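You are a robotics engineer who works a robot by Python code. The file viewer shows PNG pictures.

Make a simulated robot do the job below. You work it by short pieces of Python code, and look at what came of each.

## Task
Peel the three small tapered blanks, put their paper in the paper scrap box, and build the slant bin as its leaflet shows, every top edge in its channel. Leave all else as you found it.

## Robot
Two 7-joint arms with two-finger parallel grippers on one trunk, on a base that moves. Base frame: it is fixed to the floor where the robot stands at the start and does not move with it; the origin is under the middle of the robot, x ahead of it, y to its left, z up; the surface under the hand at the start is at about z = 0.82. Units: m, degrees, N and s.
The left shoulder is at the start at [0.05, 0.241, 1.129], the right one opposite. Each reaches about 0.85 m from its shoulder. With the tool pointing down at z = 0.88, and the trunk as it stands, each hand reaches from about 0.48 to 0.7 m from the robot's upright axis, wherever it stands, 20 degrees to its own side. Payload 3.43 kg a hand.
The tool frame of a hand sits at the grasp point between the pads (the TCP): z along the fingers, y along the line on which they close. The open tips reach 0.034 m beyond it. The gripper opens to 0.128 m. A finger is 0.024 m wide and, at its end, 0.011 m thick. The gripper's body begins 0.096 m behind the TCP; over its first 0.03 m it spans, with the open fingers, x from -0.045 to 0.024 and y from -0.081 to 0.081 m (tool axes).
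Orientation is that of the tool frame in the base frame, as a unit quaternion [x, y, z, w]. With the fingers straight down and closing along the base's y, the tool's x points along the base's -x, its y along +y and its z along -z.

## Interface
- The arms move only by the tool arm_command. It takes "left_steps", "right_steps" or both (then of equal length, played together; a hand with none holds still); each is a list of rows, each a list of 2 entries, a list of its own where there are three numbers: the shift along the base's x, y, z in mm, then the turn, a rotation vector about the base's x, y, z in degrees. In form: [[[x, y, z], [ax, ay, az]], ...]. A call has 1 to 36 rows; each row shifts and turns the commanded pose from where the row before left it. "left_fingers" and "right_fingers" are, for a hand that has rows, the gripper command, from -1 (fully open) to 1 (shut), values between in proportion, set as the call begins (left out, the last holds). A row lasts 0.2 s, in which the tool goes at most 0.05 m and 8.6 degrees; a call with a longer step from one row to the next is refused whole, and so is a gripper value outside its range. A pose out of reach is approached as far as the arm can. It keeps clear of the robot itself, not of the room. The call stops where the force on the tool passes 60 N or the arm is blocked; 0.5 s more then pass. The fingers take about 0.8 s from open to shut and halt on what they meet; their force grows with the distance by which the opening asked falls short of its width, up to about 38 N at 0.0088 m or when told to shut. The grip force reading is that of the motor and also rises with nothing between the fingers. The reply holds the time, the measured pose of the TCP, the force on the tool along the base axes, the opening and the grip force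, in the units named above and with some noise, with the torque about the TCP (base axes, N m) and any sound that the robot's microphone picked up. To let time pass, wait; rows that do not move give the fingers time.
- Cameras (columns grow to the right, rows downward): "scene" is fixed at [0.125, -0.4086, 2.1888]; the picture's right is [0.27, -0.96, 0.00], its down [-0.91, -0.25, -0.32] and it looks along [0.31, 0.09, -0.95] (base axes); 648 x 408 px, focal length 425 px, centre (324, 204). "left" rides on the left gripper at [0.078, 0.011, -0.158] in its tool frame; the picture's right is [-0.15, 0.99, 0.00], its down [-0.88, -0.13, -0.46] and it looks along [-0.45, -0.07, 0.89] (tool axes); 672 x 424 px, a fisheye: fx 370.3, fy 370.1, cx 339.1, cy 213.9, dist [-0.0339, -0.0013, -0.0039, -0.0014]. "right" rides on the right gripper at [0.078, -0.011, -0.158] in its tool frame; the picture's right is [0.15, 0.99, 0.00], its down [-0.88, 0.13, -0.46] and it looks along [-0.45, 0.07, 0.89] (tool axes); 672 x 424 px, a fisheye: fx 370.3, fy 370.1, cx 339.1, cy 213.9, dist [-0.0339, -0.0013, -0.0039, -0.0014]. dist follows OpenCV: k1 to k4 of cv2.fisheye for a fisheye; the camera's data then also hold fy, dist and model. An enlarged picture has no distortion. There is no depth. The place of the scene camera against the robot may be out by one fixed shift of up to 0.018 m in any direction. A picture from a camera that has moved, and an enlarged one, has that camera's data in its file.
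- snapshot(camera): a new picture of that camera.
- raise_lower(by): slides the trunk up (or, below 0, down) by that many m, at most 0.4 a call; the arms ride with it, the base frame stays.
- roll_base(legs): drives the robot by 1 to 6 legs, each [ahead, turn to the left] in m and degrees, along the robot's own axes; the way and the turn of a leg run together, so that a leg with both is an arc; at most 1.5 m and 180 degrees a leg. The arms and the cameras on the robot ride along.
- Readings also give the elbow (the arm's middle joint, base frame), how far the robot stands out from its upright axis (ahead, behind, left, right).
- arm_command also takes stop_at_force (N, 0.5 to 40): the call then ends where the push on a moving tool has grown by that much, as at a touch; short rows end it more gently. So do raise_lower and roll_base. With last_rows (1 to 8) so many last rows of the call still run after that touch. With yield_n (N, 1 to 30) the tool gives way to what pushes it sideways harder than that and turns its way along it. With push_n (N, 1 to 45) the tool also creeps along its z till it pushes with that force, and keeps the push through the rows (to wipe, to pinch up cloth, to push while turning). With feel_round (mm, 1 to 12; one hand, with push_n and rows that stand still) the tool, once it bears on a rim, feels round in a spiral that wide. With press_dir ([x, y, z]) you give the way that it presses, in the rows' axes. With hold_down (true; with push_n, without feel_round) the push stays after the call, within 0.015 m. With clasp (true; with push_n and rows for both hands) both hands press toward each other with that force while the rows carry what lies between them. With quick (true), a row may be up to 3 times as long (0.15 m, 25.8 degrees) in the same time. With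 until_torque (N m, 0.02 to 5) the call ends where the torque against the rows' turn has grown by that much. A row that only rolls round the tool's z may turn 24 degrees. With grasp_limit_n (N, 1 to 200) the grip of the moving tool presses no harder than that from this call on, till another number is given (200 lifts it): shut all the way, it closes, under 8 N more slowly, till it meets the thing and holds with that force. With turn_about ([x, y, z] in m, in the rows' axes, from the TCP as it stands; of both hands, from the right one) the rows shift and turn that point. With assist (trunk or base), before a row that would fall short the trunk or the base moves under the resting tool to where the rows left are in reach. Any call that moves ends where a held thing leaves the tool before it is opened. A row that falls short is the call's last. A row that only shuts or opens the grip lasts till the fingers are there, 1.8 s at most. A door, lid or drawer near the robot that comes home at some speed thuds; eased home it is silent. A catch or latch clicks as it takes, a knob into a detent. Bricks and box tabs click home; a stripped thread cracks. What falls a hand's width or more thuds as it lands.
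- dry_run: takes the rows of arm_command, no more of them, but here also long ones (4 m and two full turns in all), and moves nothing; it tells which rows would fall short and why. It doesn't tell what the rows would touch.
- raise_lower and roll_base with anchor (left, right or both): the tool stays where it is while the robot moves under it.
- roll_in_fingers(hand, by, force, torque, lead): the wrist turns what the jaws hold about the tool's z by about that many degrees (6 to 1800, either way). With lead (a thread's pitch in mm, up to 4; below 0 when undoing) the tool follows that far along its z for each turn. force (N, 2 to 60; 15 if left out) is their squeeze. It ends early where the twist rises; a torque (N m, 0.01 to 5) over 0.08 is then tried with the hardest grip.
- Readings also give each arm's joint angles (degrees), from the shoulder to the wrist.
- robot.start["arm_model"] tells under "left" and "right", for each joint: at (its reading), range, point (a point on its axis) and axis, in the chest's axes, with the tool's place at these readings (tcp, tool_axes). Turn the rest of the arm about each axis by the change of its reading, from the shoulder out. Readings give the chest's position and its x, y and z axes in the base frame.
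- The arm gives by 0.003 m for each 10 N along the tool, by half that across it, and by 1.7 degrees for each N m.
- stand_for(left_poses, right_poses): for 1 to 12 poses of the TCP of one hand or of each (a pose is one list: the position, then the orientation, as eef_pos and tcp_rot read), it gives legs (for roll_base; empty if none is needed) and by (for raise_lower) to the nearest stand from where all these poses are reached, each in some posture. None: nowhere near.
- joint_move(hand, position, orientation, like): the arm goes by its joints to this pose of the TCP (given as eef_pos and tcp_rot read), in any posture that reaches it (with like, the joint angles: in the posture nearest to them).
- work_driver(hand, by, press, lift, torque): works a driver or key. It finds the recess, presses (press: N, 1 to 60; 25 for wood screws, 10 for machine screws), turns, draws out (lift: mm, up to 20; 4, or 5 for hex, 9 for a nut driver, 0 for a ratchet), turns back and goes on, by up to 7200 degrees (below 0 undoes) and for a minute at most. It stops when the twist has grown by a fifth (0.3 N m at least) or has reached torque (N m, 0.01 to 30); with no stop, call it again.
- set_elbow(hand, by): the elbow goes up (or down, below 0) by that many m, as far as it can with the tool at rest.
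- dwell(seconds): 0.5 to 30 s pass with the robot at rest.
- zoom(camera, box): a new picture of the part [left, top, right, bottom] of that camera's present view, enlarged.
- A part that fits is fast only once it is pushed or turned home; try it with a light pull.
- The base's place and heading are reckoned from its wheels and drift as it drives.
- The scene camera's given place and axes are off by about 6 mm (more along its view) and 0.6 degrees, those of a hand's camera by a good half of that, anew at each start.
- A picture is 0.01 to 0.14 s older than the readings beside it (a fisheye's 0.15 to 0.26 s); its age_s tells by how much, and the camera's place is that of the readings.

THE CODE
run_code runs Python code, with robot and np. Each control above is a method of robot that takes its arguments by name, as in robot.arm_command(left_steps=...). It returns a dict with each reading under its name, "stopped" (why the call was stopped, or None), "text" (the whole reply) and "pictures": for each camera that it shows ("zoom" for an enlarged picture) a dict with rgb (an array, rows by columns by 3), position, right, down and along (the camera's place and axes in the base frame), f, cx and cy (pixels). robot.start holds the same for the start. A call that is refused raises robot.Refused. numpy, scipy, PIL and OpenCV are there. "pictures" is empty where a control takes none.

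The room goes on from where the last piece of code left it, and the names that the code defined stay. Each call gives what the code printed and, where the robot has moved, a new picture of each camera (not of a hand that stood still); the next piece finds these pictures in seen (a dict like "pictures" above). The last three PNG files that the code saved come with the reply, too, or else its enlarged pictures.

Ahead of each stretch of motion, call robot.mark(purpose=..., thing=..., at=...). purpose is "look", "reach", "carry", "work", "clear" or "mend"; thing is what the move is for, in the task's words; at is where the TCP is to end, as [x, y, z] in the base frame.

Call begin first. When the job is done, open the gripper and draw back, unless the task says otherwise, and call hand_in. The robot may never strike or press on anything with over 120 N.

Request:
begin()

```text
The code runs in /workdir/runs/start0.
clock: 0.0
left_eef_pos: [0.4375, -0.0433, 1.0747]
left_tcp_rot: [0.0, 1.0, 0.0, 0.0]
left_contact_force: [0.3, -0.1, 0.6]
left_wrist_torque: [0.03, 0.0, 0.01]
left_finger_gap: 0.128
left_gripper_force: 0.1
left_joint angles: [110.1, 1.8, -82.8, 72.8, -72.7, 103.0, -105.7]
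left_elbow: [0.3396, 0.2308, 1.2406]
right_eef_pos: [0.3485, -0.3711, 1.0446]
right_tcp_rot: [0.001, 1.0, 0.0, 0.0]
right_contact_force: [0.6, 0.8, 1.1]
right_wrist_torque: [0.01, -0.02, 0.01]
right_finger_gap: 0.128
right_gripper_force: 0.1
right_joint angles: [-8.9, 114.4, 24.8, 115.6, -61.9, 92.1, -146.5]
right_elbow: [0.0897, -0.5213, 1.2603]
trunk travel left (down, up): [-0.3, 0.101]
robot x, y, heading: [-0.0002, 0.0006, -0.1]
stands out: [0.483, 0.28, 0.296, 0.593]
chest position: [0.0002, -0.0003, 1.1279]
chest axes: [[1.0, 0.0, 0.0], [0.0, 1.0, 0.0], [0.0, 0.0, 1.0]]
at 0 s; pictures: scene, right, left
```

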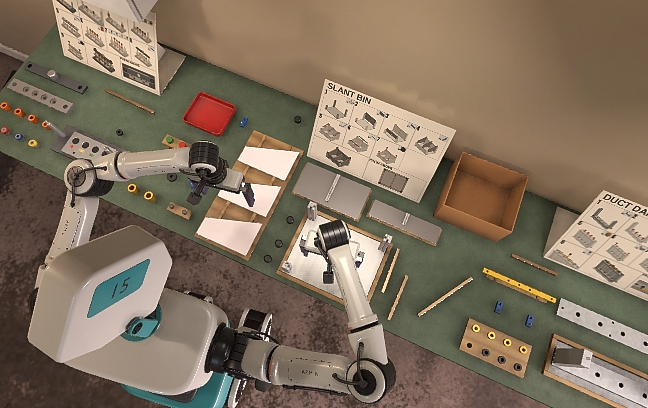

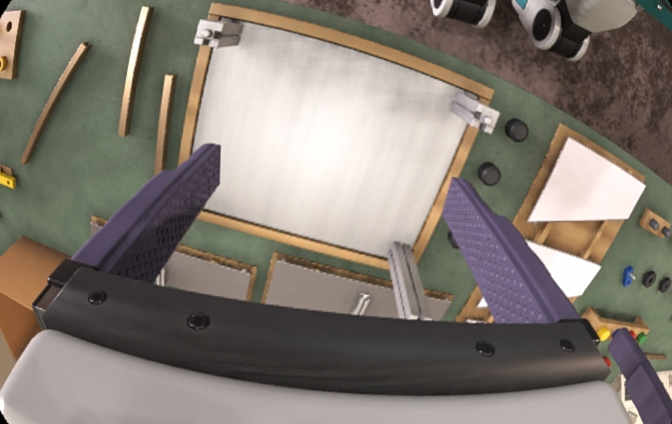

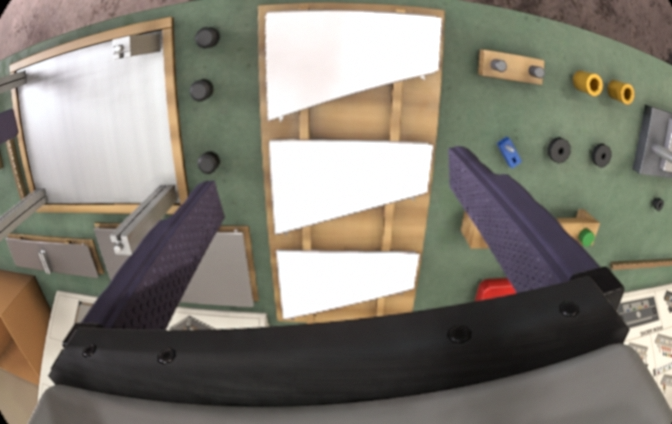

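```python
from PIL import Image
def save(p,n):
    Image.fromarray(p['rgb']).save(n)
r=robot.zoom(camera='scene',box=[300,70,460,210])
p=r['pictures']['zoom']; print({k:v for k,v in p.items() if k!='rgb'}, p['rgb'].shape)
save(p,'a.png')
r=robot.zoom(camera='scene',box=[190,120,330,270]); save(r['pictures']['zoom'],'b.png')
r=robot.zoom(camera='scene',box=[270,150,450,320]); save(r['pictures']['zoom'],'c.png')
print(robot.start.keys()); print(robot.start['text'])
print(robot.start['arm_model'])
```

```text
{'position': array([ 0.125 , -0.4086,  2.1888]), 'right': array([ 0.2671, -0.9637,  0.    ]), 'down': array([-0.9122, -0.2529, -0.3223]), 'along': array([ 0.3106,  0.0861, -0.9466]), 'f': 1238.6, 'cx': 160.8, 'cy': 390.5, 'age_s': 0.045} (408, 648, 3)
dict_keys(['stopped', 'text', 'clock', 'left_eef_pos', 'left_tcp_rot', 'left_contact_force', 'left_wrist_torque', 'left_finger_gap', 'left_gripper_force', 'left_joint angles', 'left_elbow', 'right_eef_pos', 'right_tcp_rot', 'right_contact_force', 'right_wrist_torque', 'right_finger_gap', 'right_gripper_force', 'right_joint angles', 'right_elbow', 'trunk travel left (down, up)', 'robot x, y, heading', 'stands out', 'chest position', 'chest axes', 'pictures', 'arm_model'])
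clock: 0.0
left_eef_pos: [0.4375, -0.0433, 1.0747]
left_tcp_rot: [0.0, 1.0, 0.0, 0.0]
left_contact_force: [0.3, -0.1, 0.6]
left_wrist_torque: [0.03, 0.0, 0.01]
left_finger_gap: 0.128
left_gripper_force: 0.1
left_joint angles: [110.1, 1.8, -82.8, 72.8, -72.7, 103.0, -105.7]
left_elbow: [0.3396, 0.2308, 1.2406]
right_eef_pos: [0.3485, -0.3711, 1.0446]
right_tcp_rot: [0.001, 1.0, 0.0, 0.0]
right_contact_force: [0.6, 0.8, 1.1]
right_wrist_torque: [0.01, -0.02, 0.01]
right_finger_gap: 0.128
right_gripper_force: 0.1
right_joint angles: [-8.9, 114.4, 24.8, 115.6, -61.9, 92.1, -146.5]
right_elbow: [0.0897, -0.5213, 1.2603]
trunk travel left (down, up): [-0.3, 0.101]
robot x, y, heading: [-0.0002, 0.0006, -0.1]
stands out: [0.483, 0.28, 0.296, 0.593]
chest position: [0.0002, -0.0003, 1.1279]
chest axes: [[1.0, 0.0, 0.0], [0.0, 1.0, 0.0], [0.0, 0.0, 1.0]]
{'left': {'at': [110.07, 1.79, -82.77, 72.8, -72.73, 103.0, -105.73], 'range': [[-66.0, 170.0], [-23.0, 147.0], [-147.0, 147.0], [2.0, 144.0], [-164.0, 164.0], [-115.0, 115.0], [-172.0, 172.0]], 'point': [[0.05, 0.1767, 0.0], [0.05, 0.2411, 0.0], [0.1373, 0.244, 0.0319], [0.3407, 0.231, 0.1089], [0.3841, 0.1474, 0.1363], [0.438, -0.044, 0.1821], [0.438, -0.0439, 0.1271]], 'axis': [[0.0, -1.0, 0.0], [-0.3432, 0.0, 0.9393], [-0.9388, -0.0312, -0.343], [0.3442, -0.1258, -0.9304], [-0.2641, 0.938, -0.2245], [0.9626, 0.2711, 0.0002], [-0.0001, -0.0005, 1.0]], 'slides': [False, False, False, False, False, False, False], 'tcp': [0.438, -0.0438, -0.0539], 'tool_axes': [[-1.0, 0.0, -0.0001], [0.0, 1.0, 0.0005], [0.0001, 0.0005, -1.0]]}, 'right': {'at': [-8.89, 114.41, 24.8, 115.62, -61.92, 92.1, -146.52], 'range': [[-66.0, 170.0], [-23.0, 147.0], [-147.0, 147.0], [2.0, 144.0], [-164.0, 164.0], [-115.0, 115.0], [-172.0, 172.0]], 'point': [[0.05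, -0.1768, 0.0], [0.05, -0.2412, 0.0], [0.0559, -0.3258, 0.038], [0.0889, -0.52, 0.1313], [0.1784, -0.4821, 0.1443], [0.3486, -0.3699, 0.1519], [0.3487, -0.3699, 0.0969]], 'axis': [[0.0, -1.0, 0.0], [-0.988, 0.0, 0.1546], [0.0639, -0.9106, 0.4084], [-0.2865, 0.3752, 0.8815], [0.8343, 0.5501, 0.037], [-0.5504, 0.8349, -0.0002], [0.0005, 0.0, -1.0]], 'slides': [False, False, False, False, False, False, False], 'tcp': [0.3488, -0.3699, -0.0841], 'tool_axes': [[-1.0, 0.0014, -0.0005], [0.0014, 1.0, 0.0], [0.0005, 0.0, -1.0]]}}
at 0 s; pictures: a.png, b.png, c.png
```

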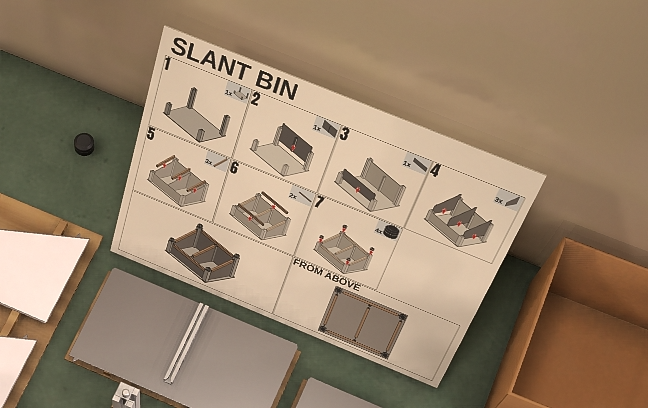

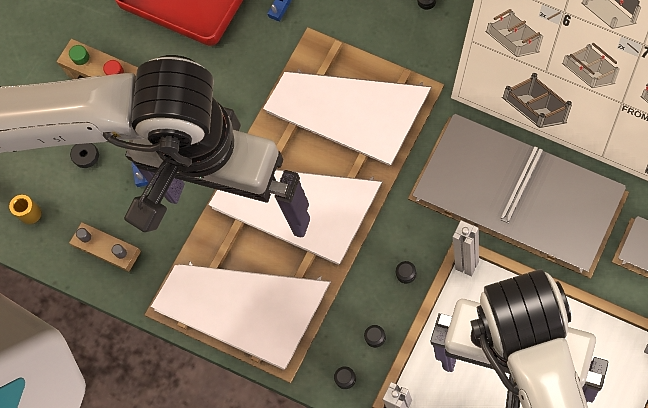

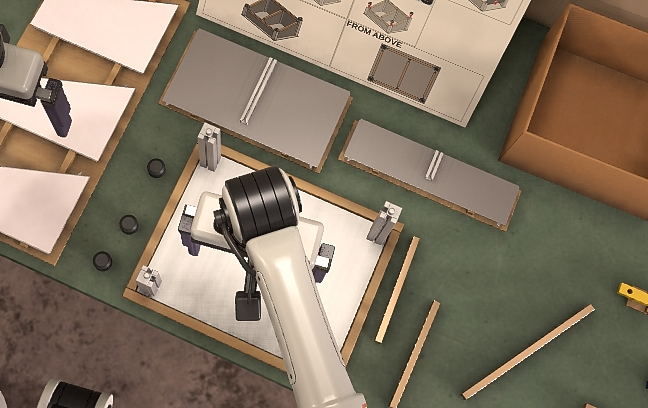

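```python
import cv2
def zoom(cam,box,n=None):
    p=robot.zoom(camera=cam,box=box)['pictures']['zoom']
    if n: save(p,n)
    return p
def up(p,n,s=2):
    Image.fromarray(cv2.resize(p['rgb'],None,fx=s,fy=s,interpolation=cv2.INTER_CUBIC)).save(n)
up(zoom('scene',[312,82,388,132]),'a.png')
up(zoom('scene',[372,105,458,165]),'b.png')
up(zoom('scene',[305,115,395,180]),'c.png')
```

```text
at 0 s; pictures: a.png, b.png, c.png
```

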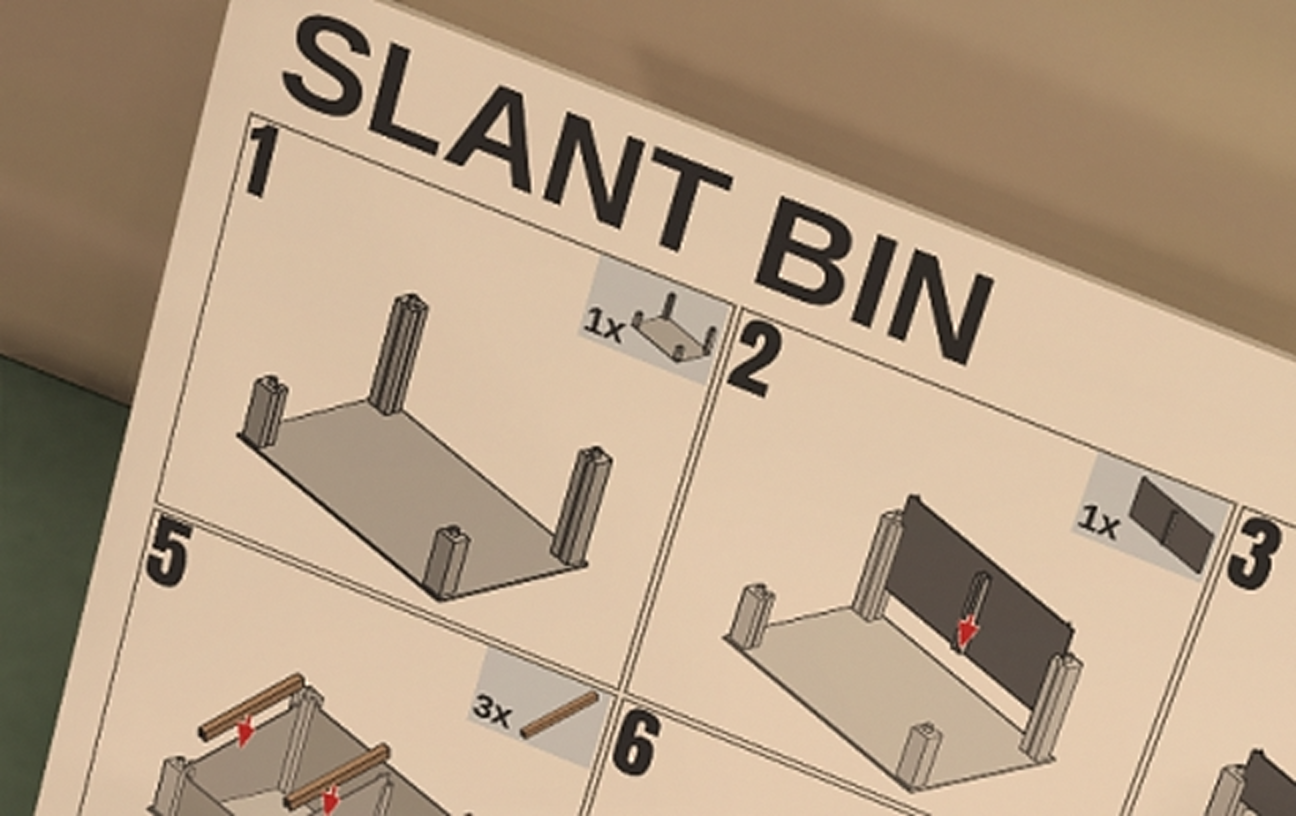

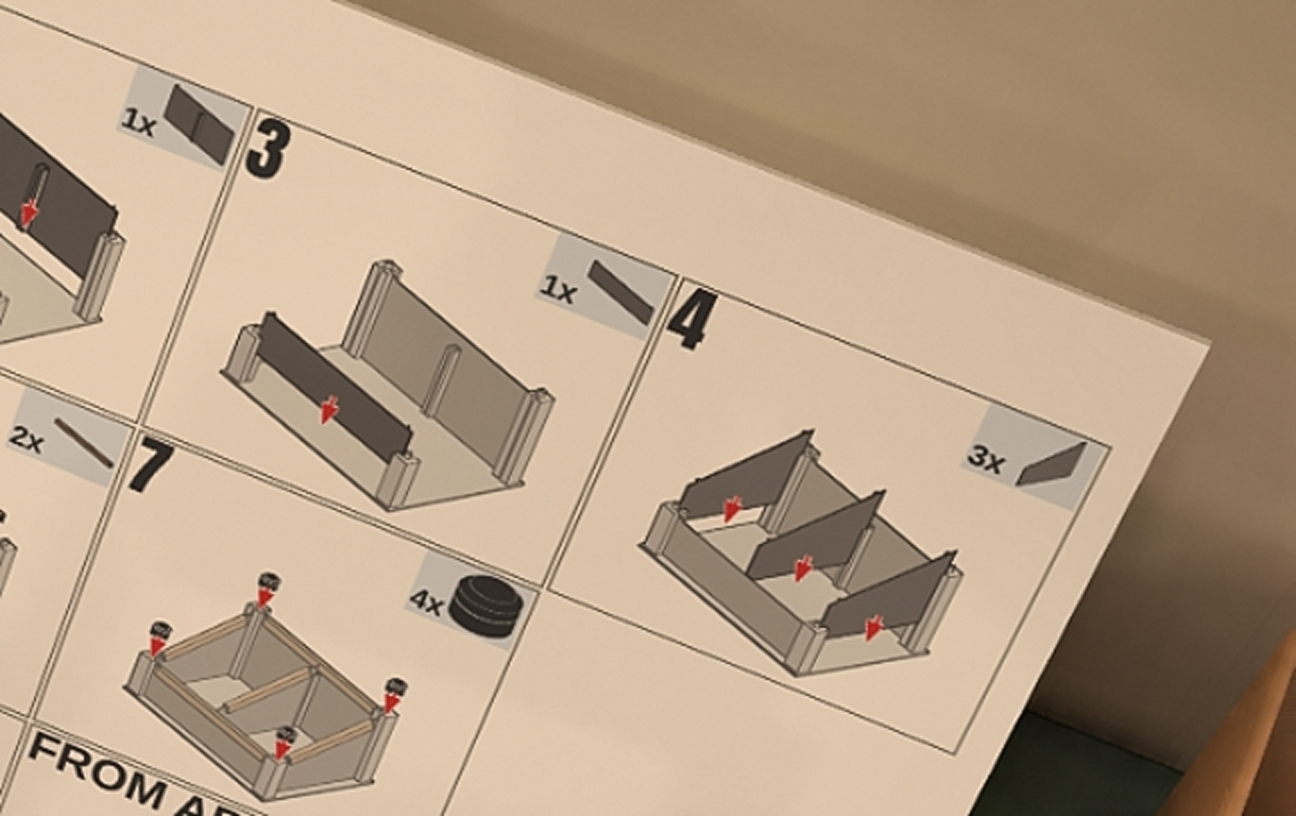

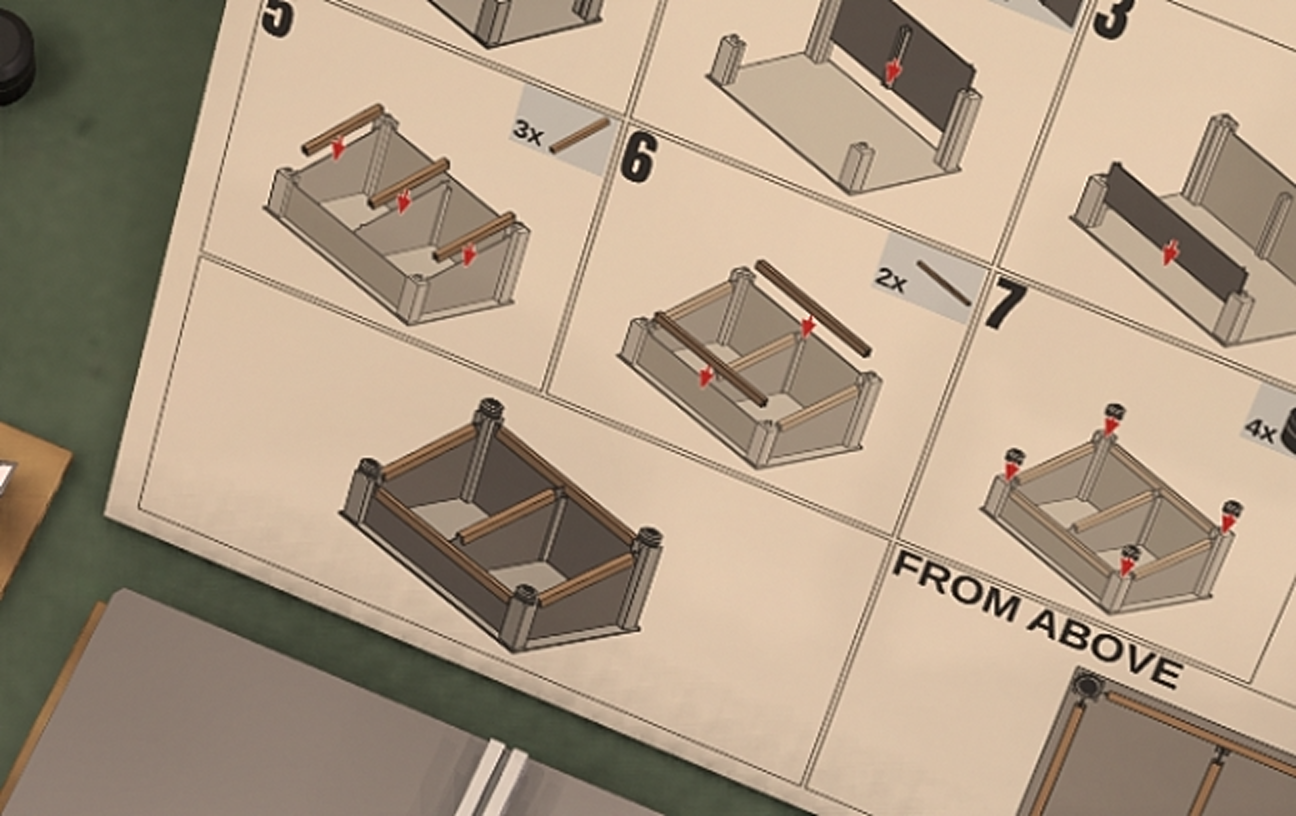

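```python
up(zoom('scene',[360,155,430,200]),'a.png')
up(zoom('scene',[192,195,282,262]),'b.png')
up(zoom('scene',[215,125,310,195]),'c.png')
```

```text
at 0 s; pictures: a.png, b.png, c.png
```

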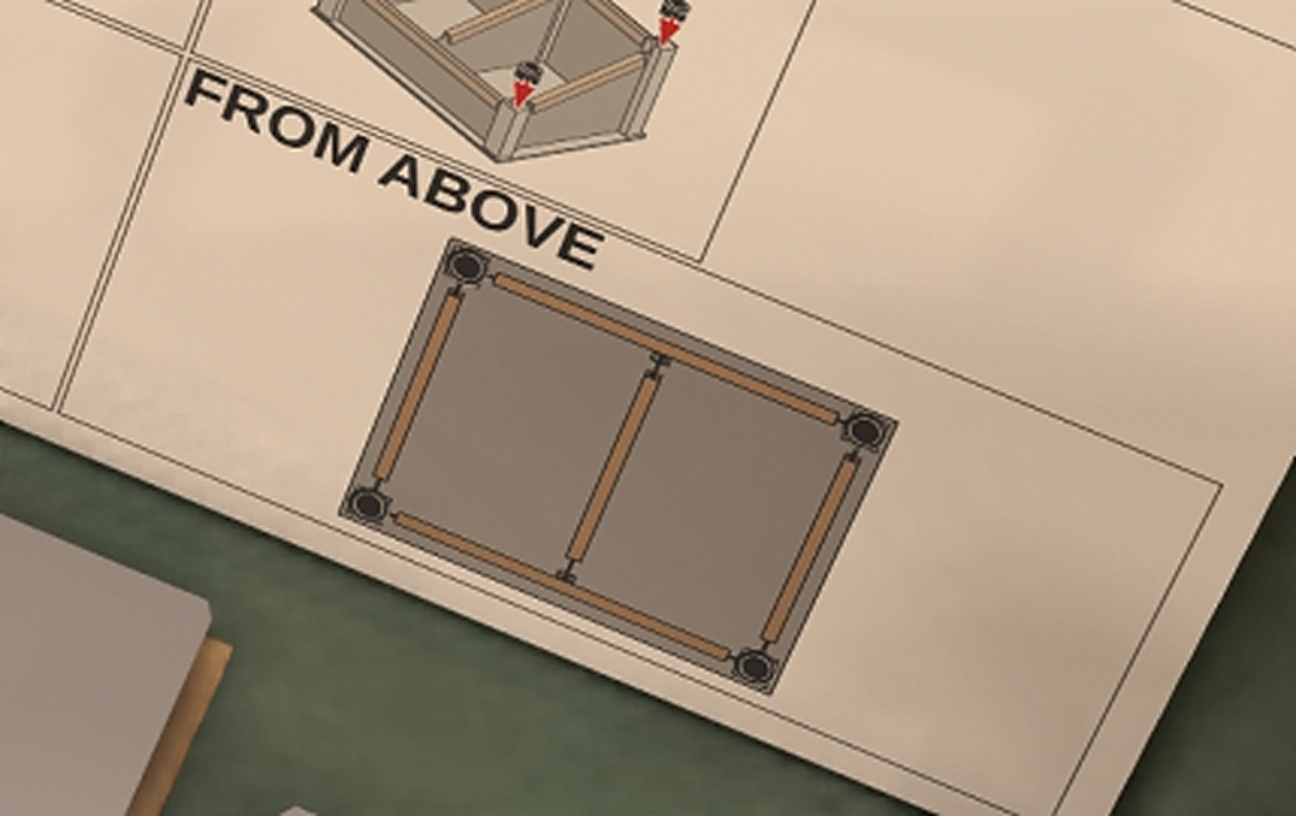

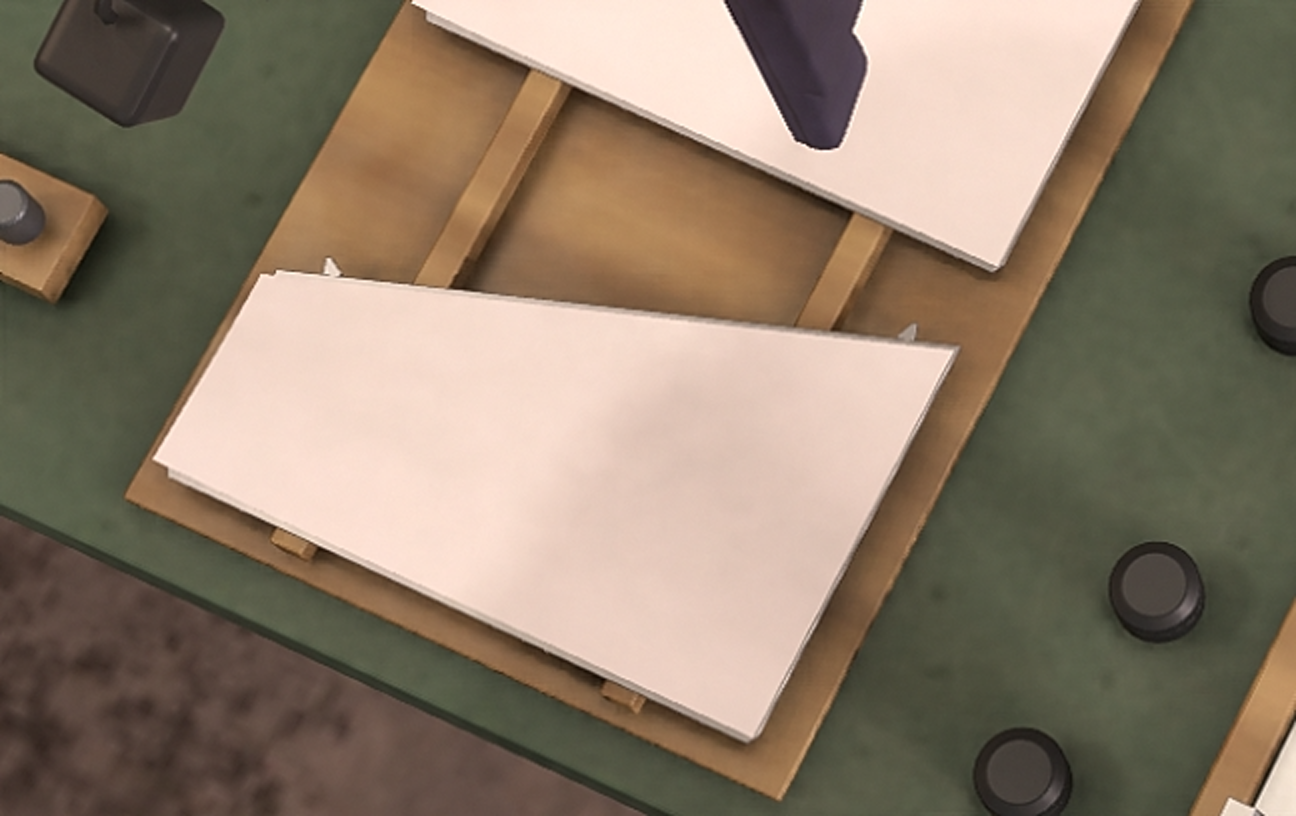

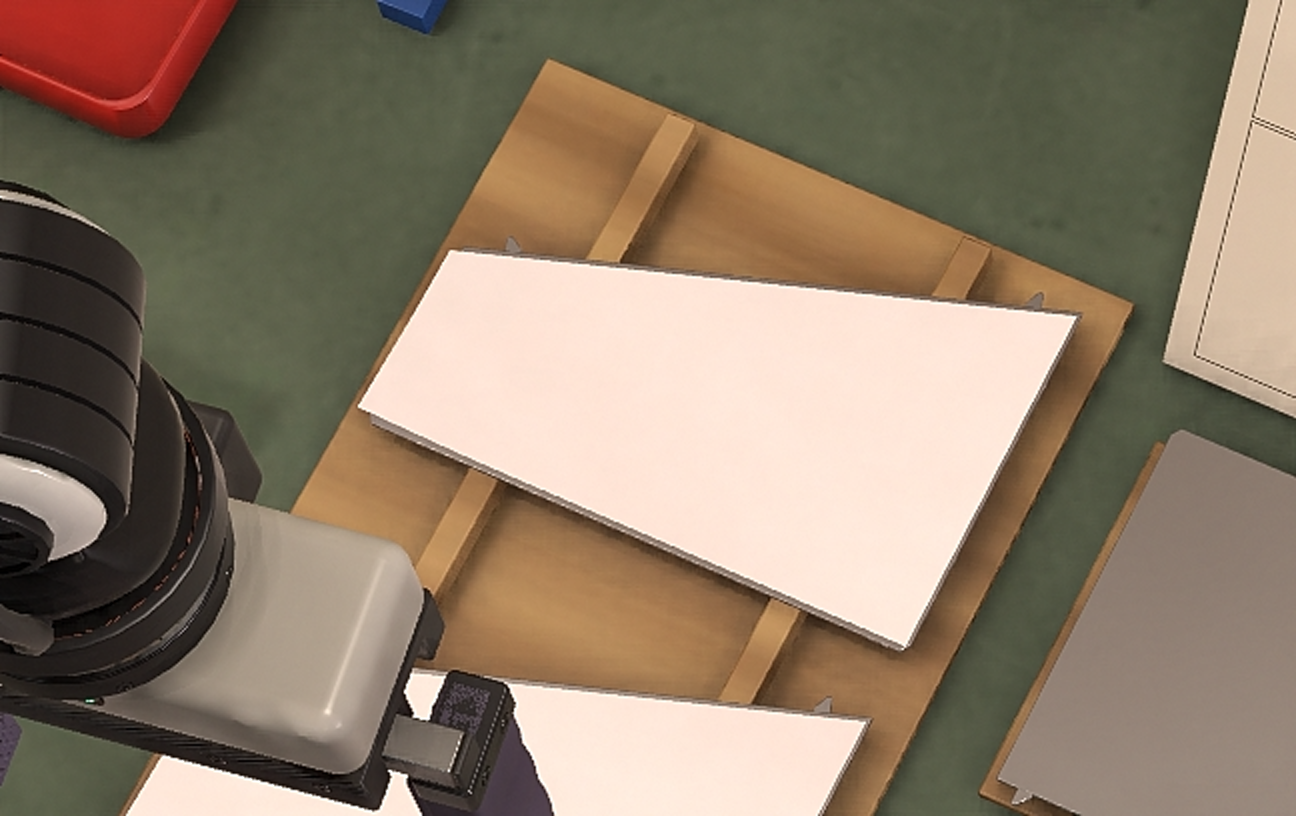

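```python
up(zoom('scene',[285,160,380,225]),'a.png')
up(zoom('scene',[360,190,455,255]),'b.png')
up(zoom('scene',[365,235,490,325]),'c.png')
```

```text
at 0 s; pictures: a.png, b.png, c.png
```

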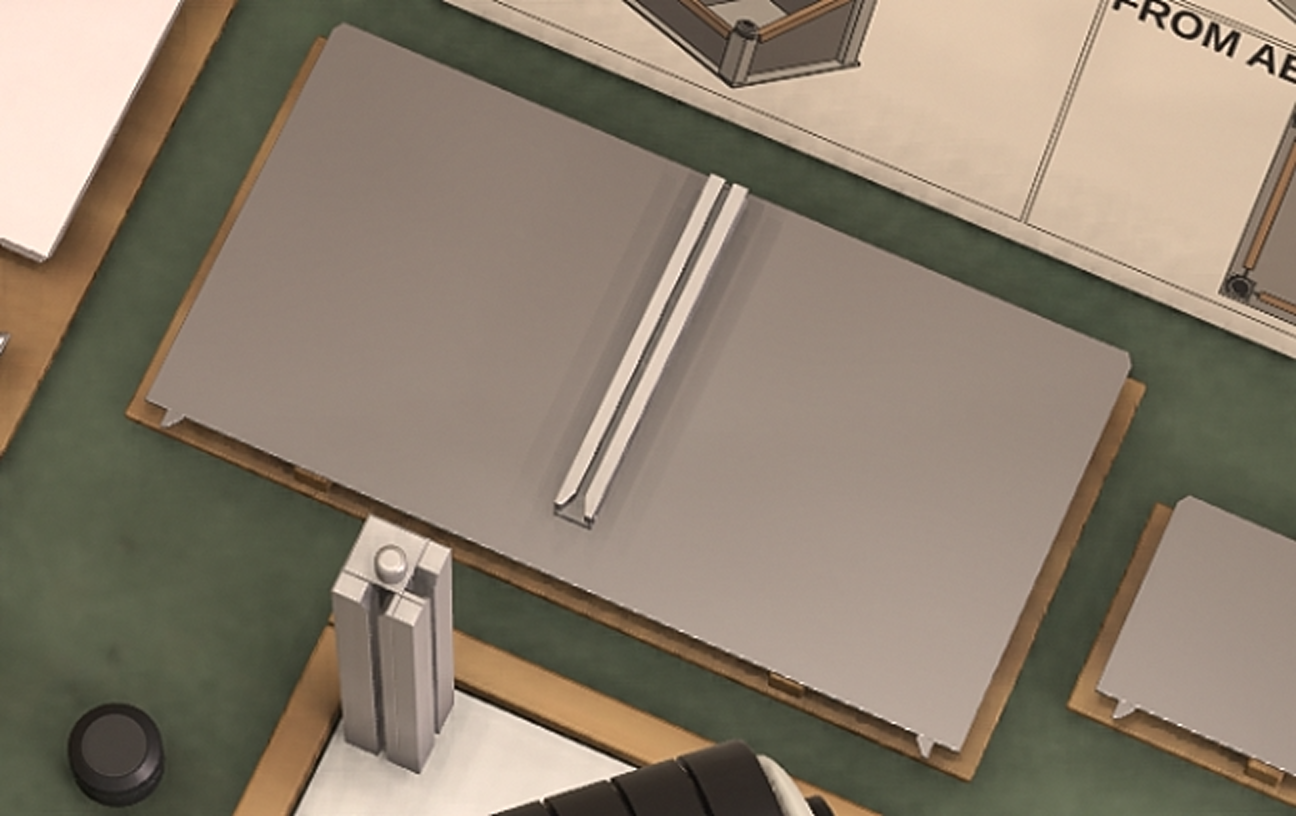

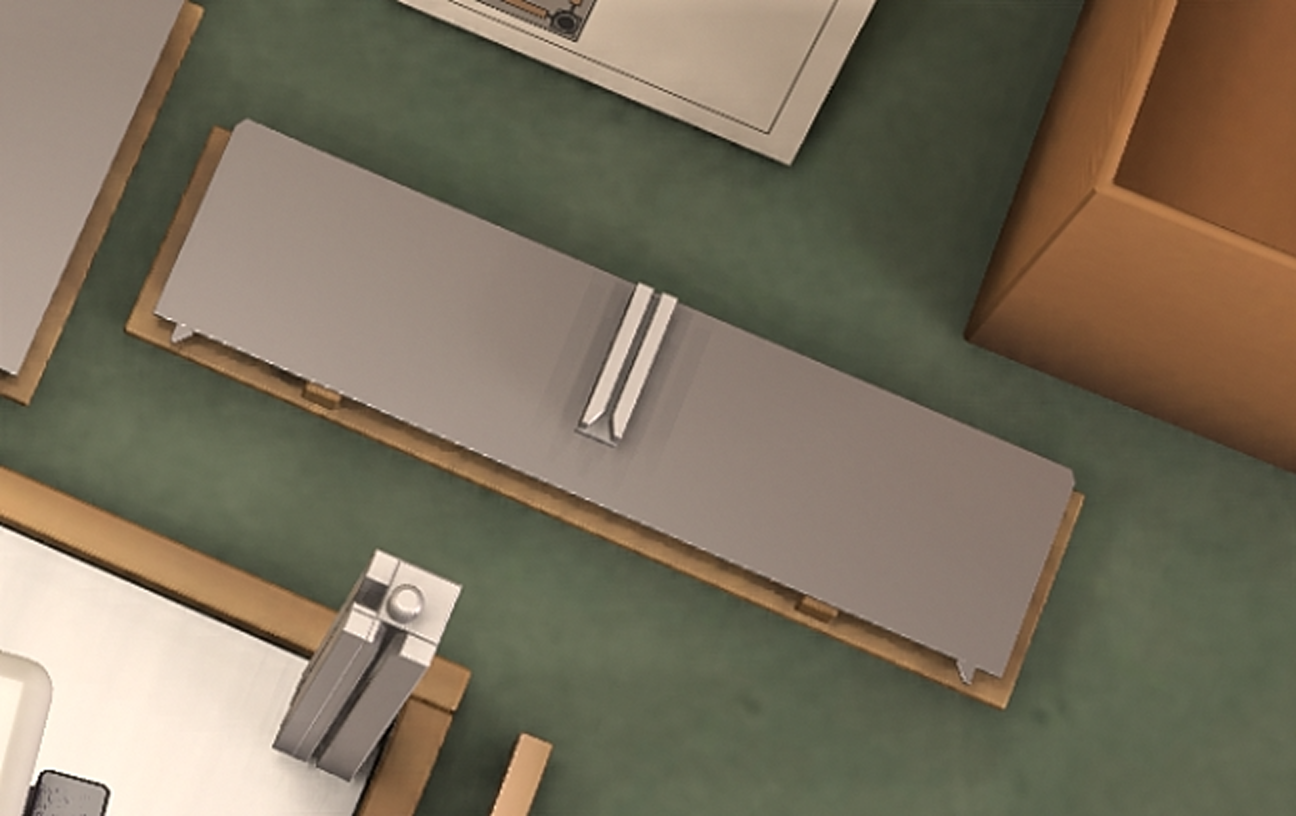

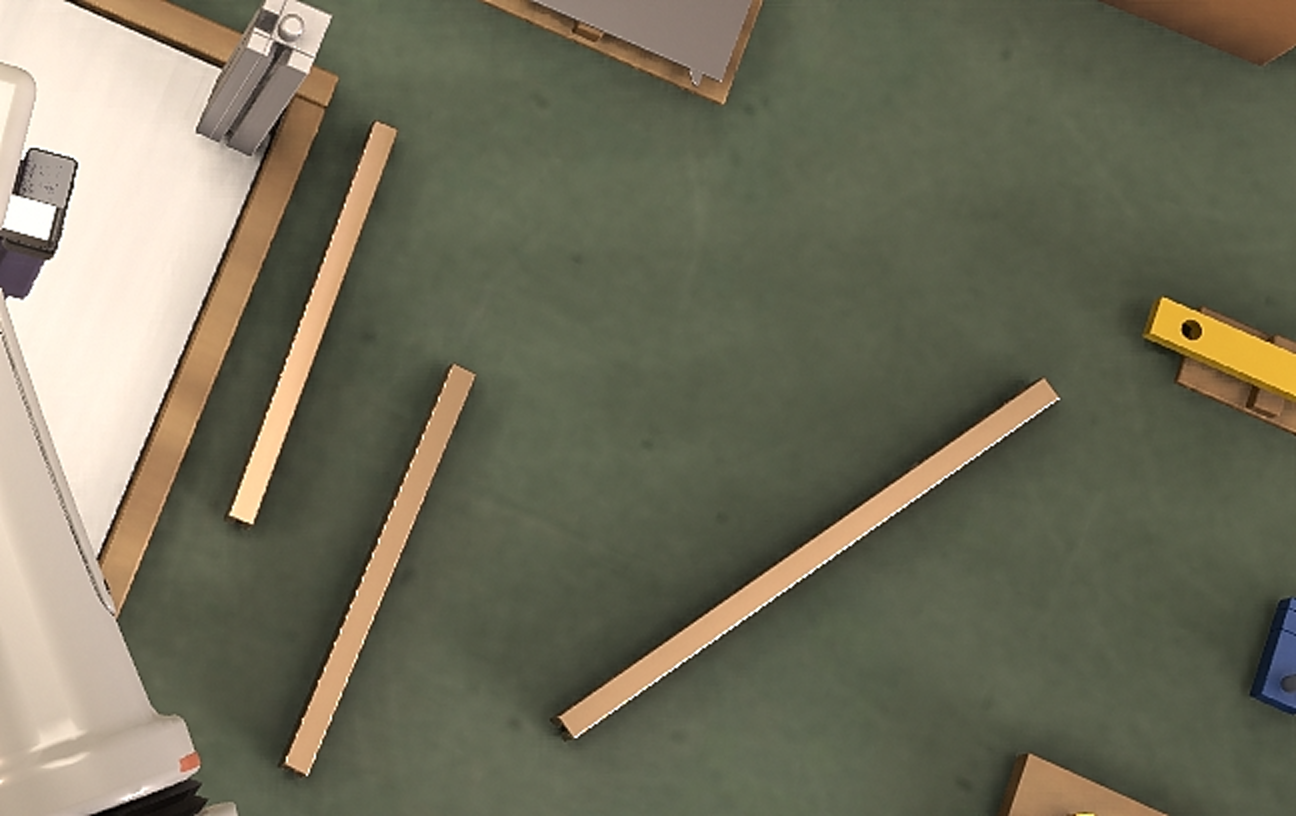

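```python
up(zoom('scene',[0,20,200,150]),'a.png')
up(zoom('scene',[420,140,648,300]),'b.png')
up(zoom('scene',[90,80,310,230]),'c.png')
```

```text
at 0 s; pictures: a.png, b.png, c.png
```

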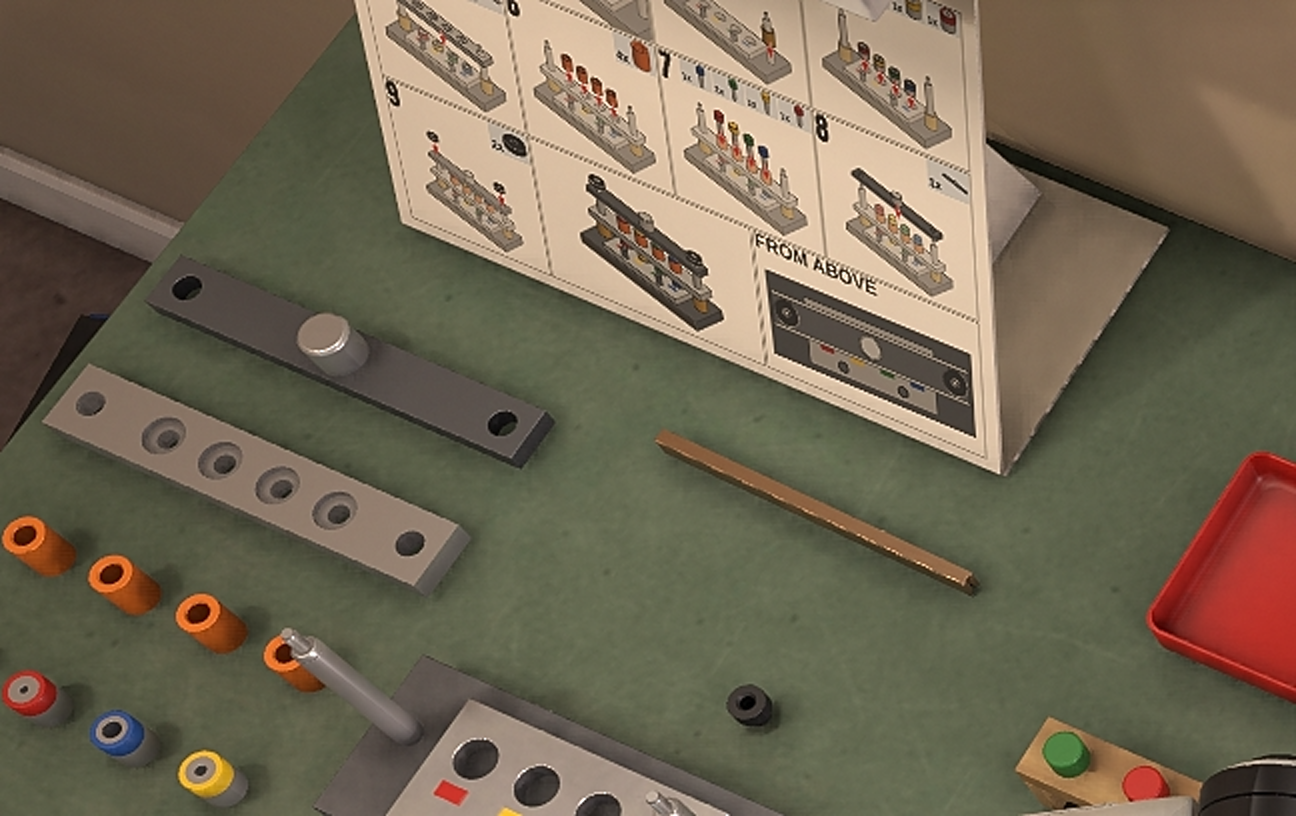

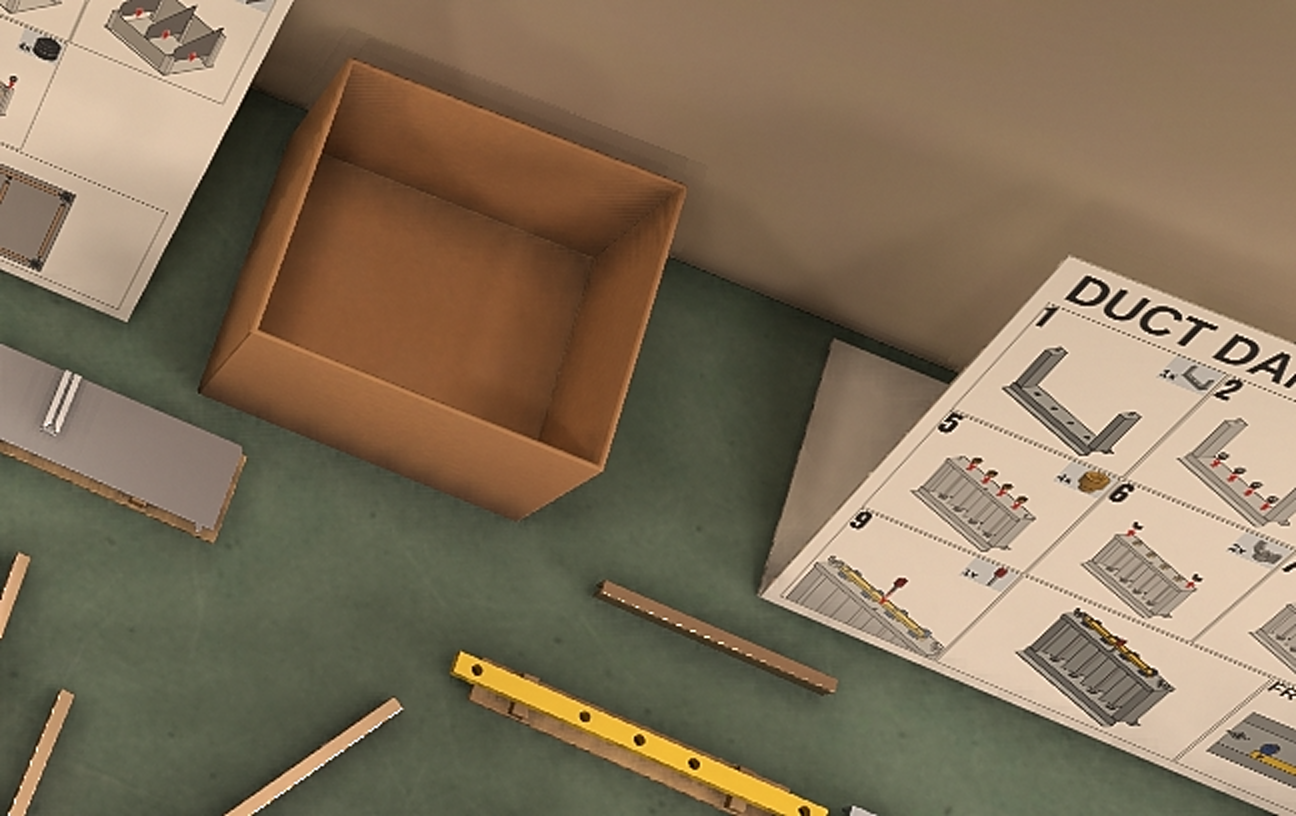

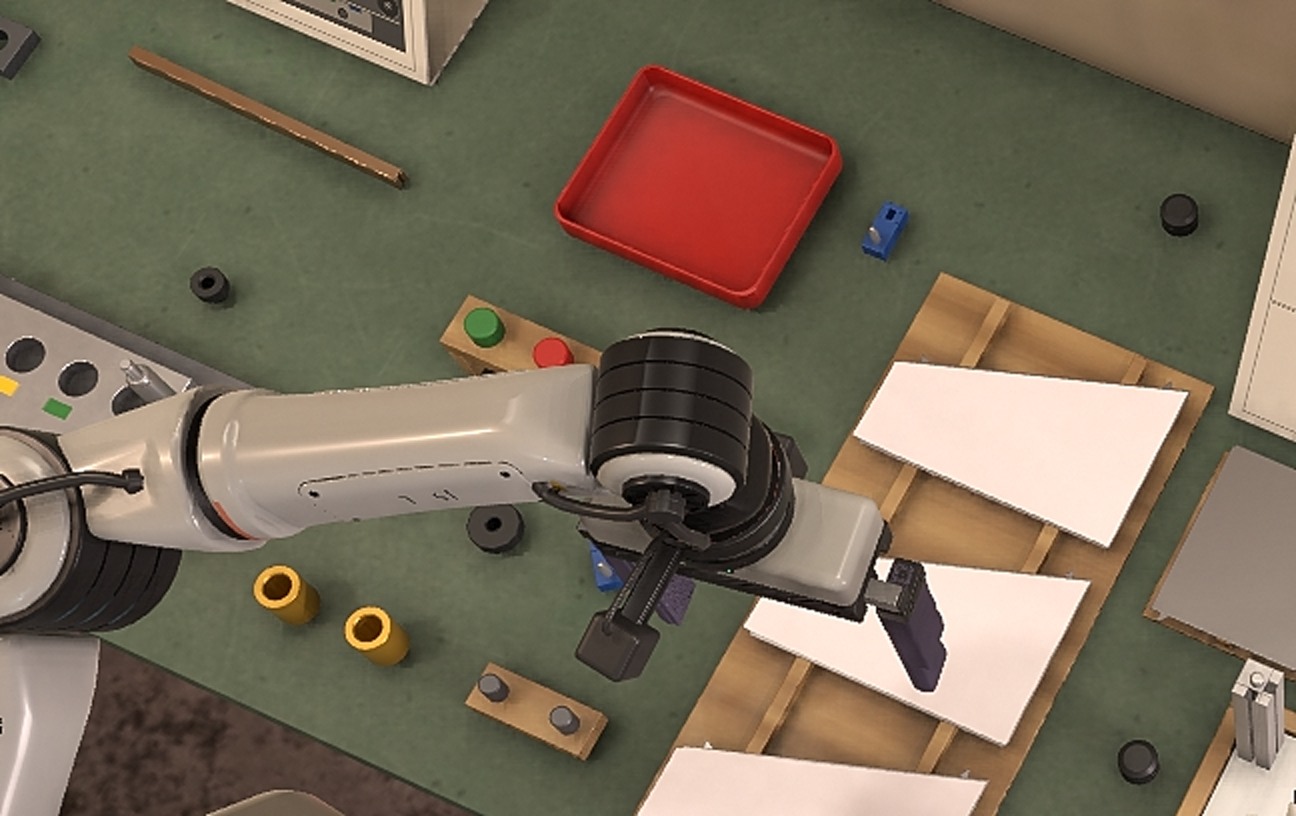

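```python
up(zoom('left',[240,0,460,140]),'a.png')
up(zoom('left',[240,120,460,330]),'b.png')
up(zoom('right',[150,0,520,330]),'c.png')
```

```text
at 0 s; pictures: a.png, b.png, c.png
```

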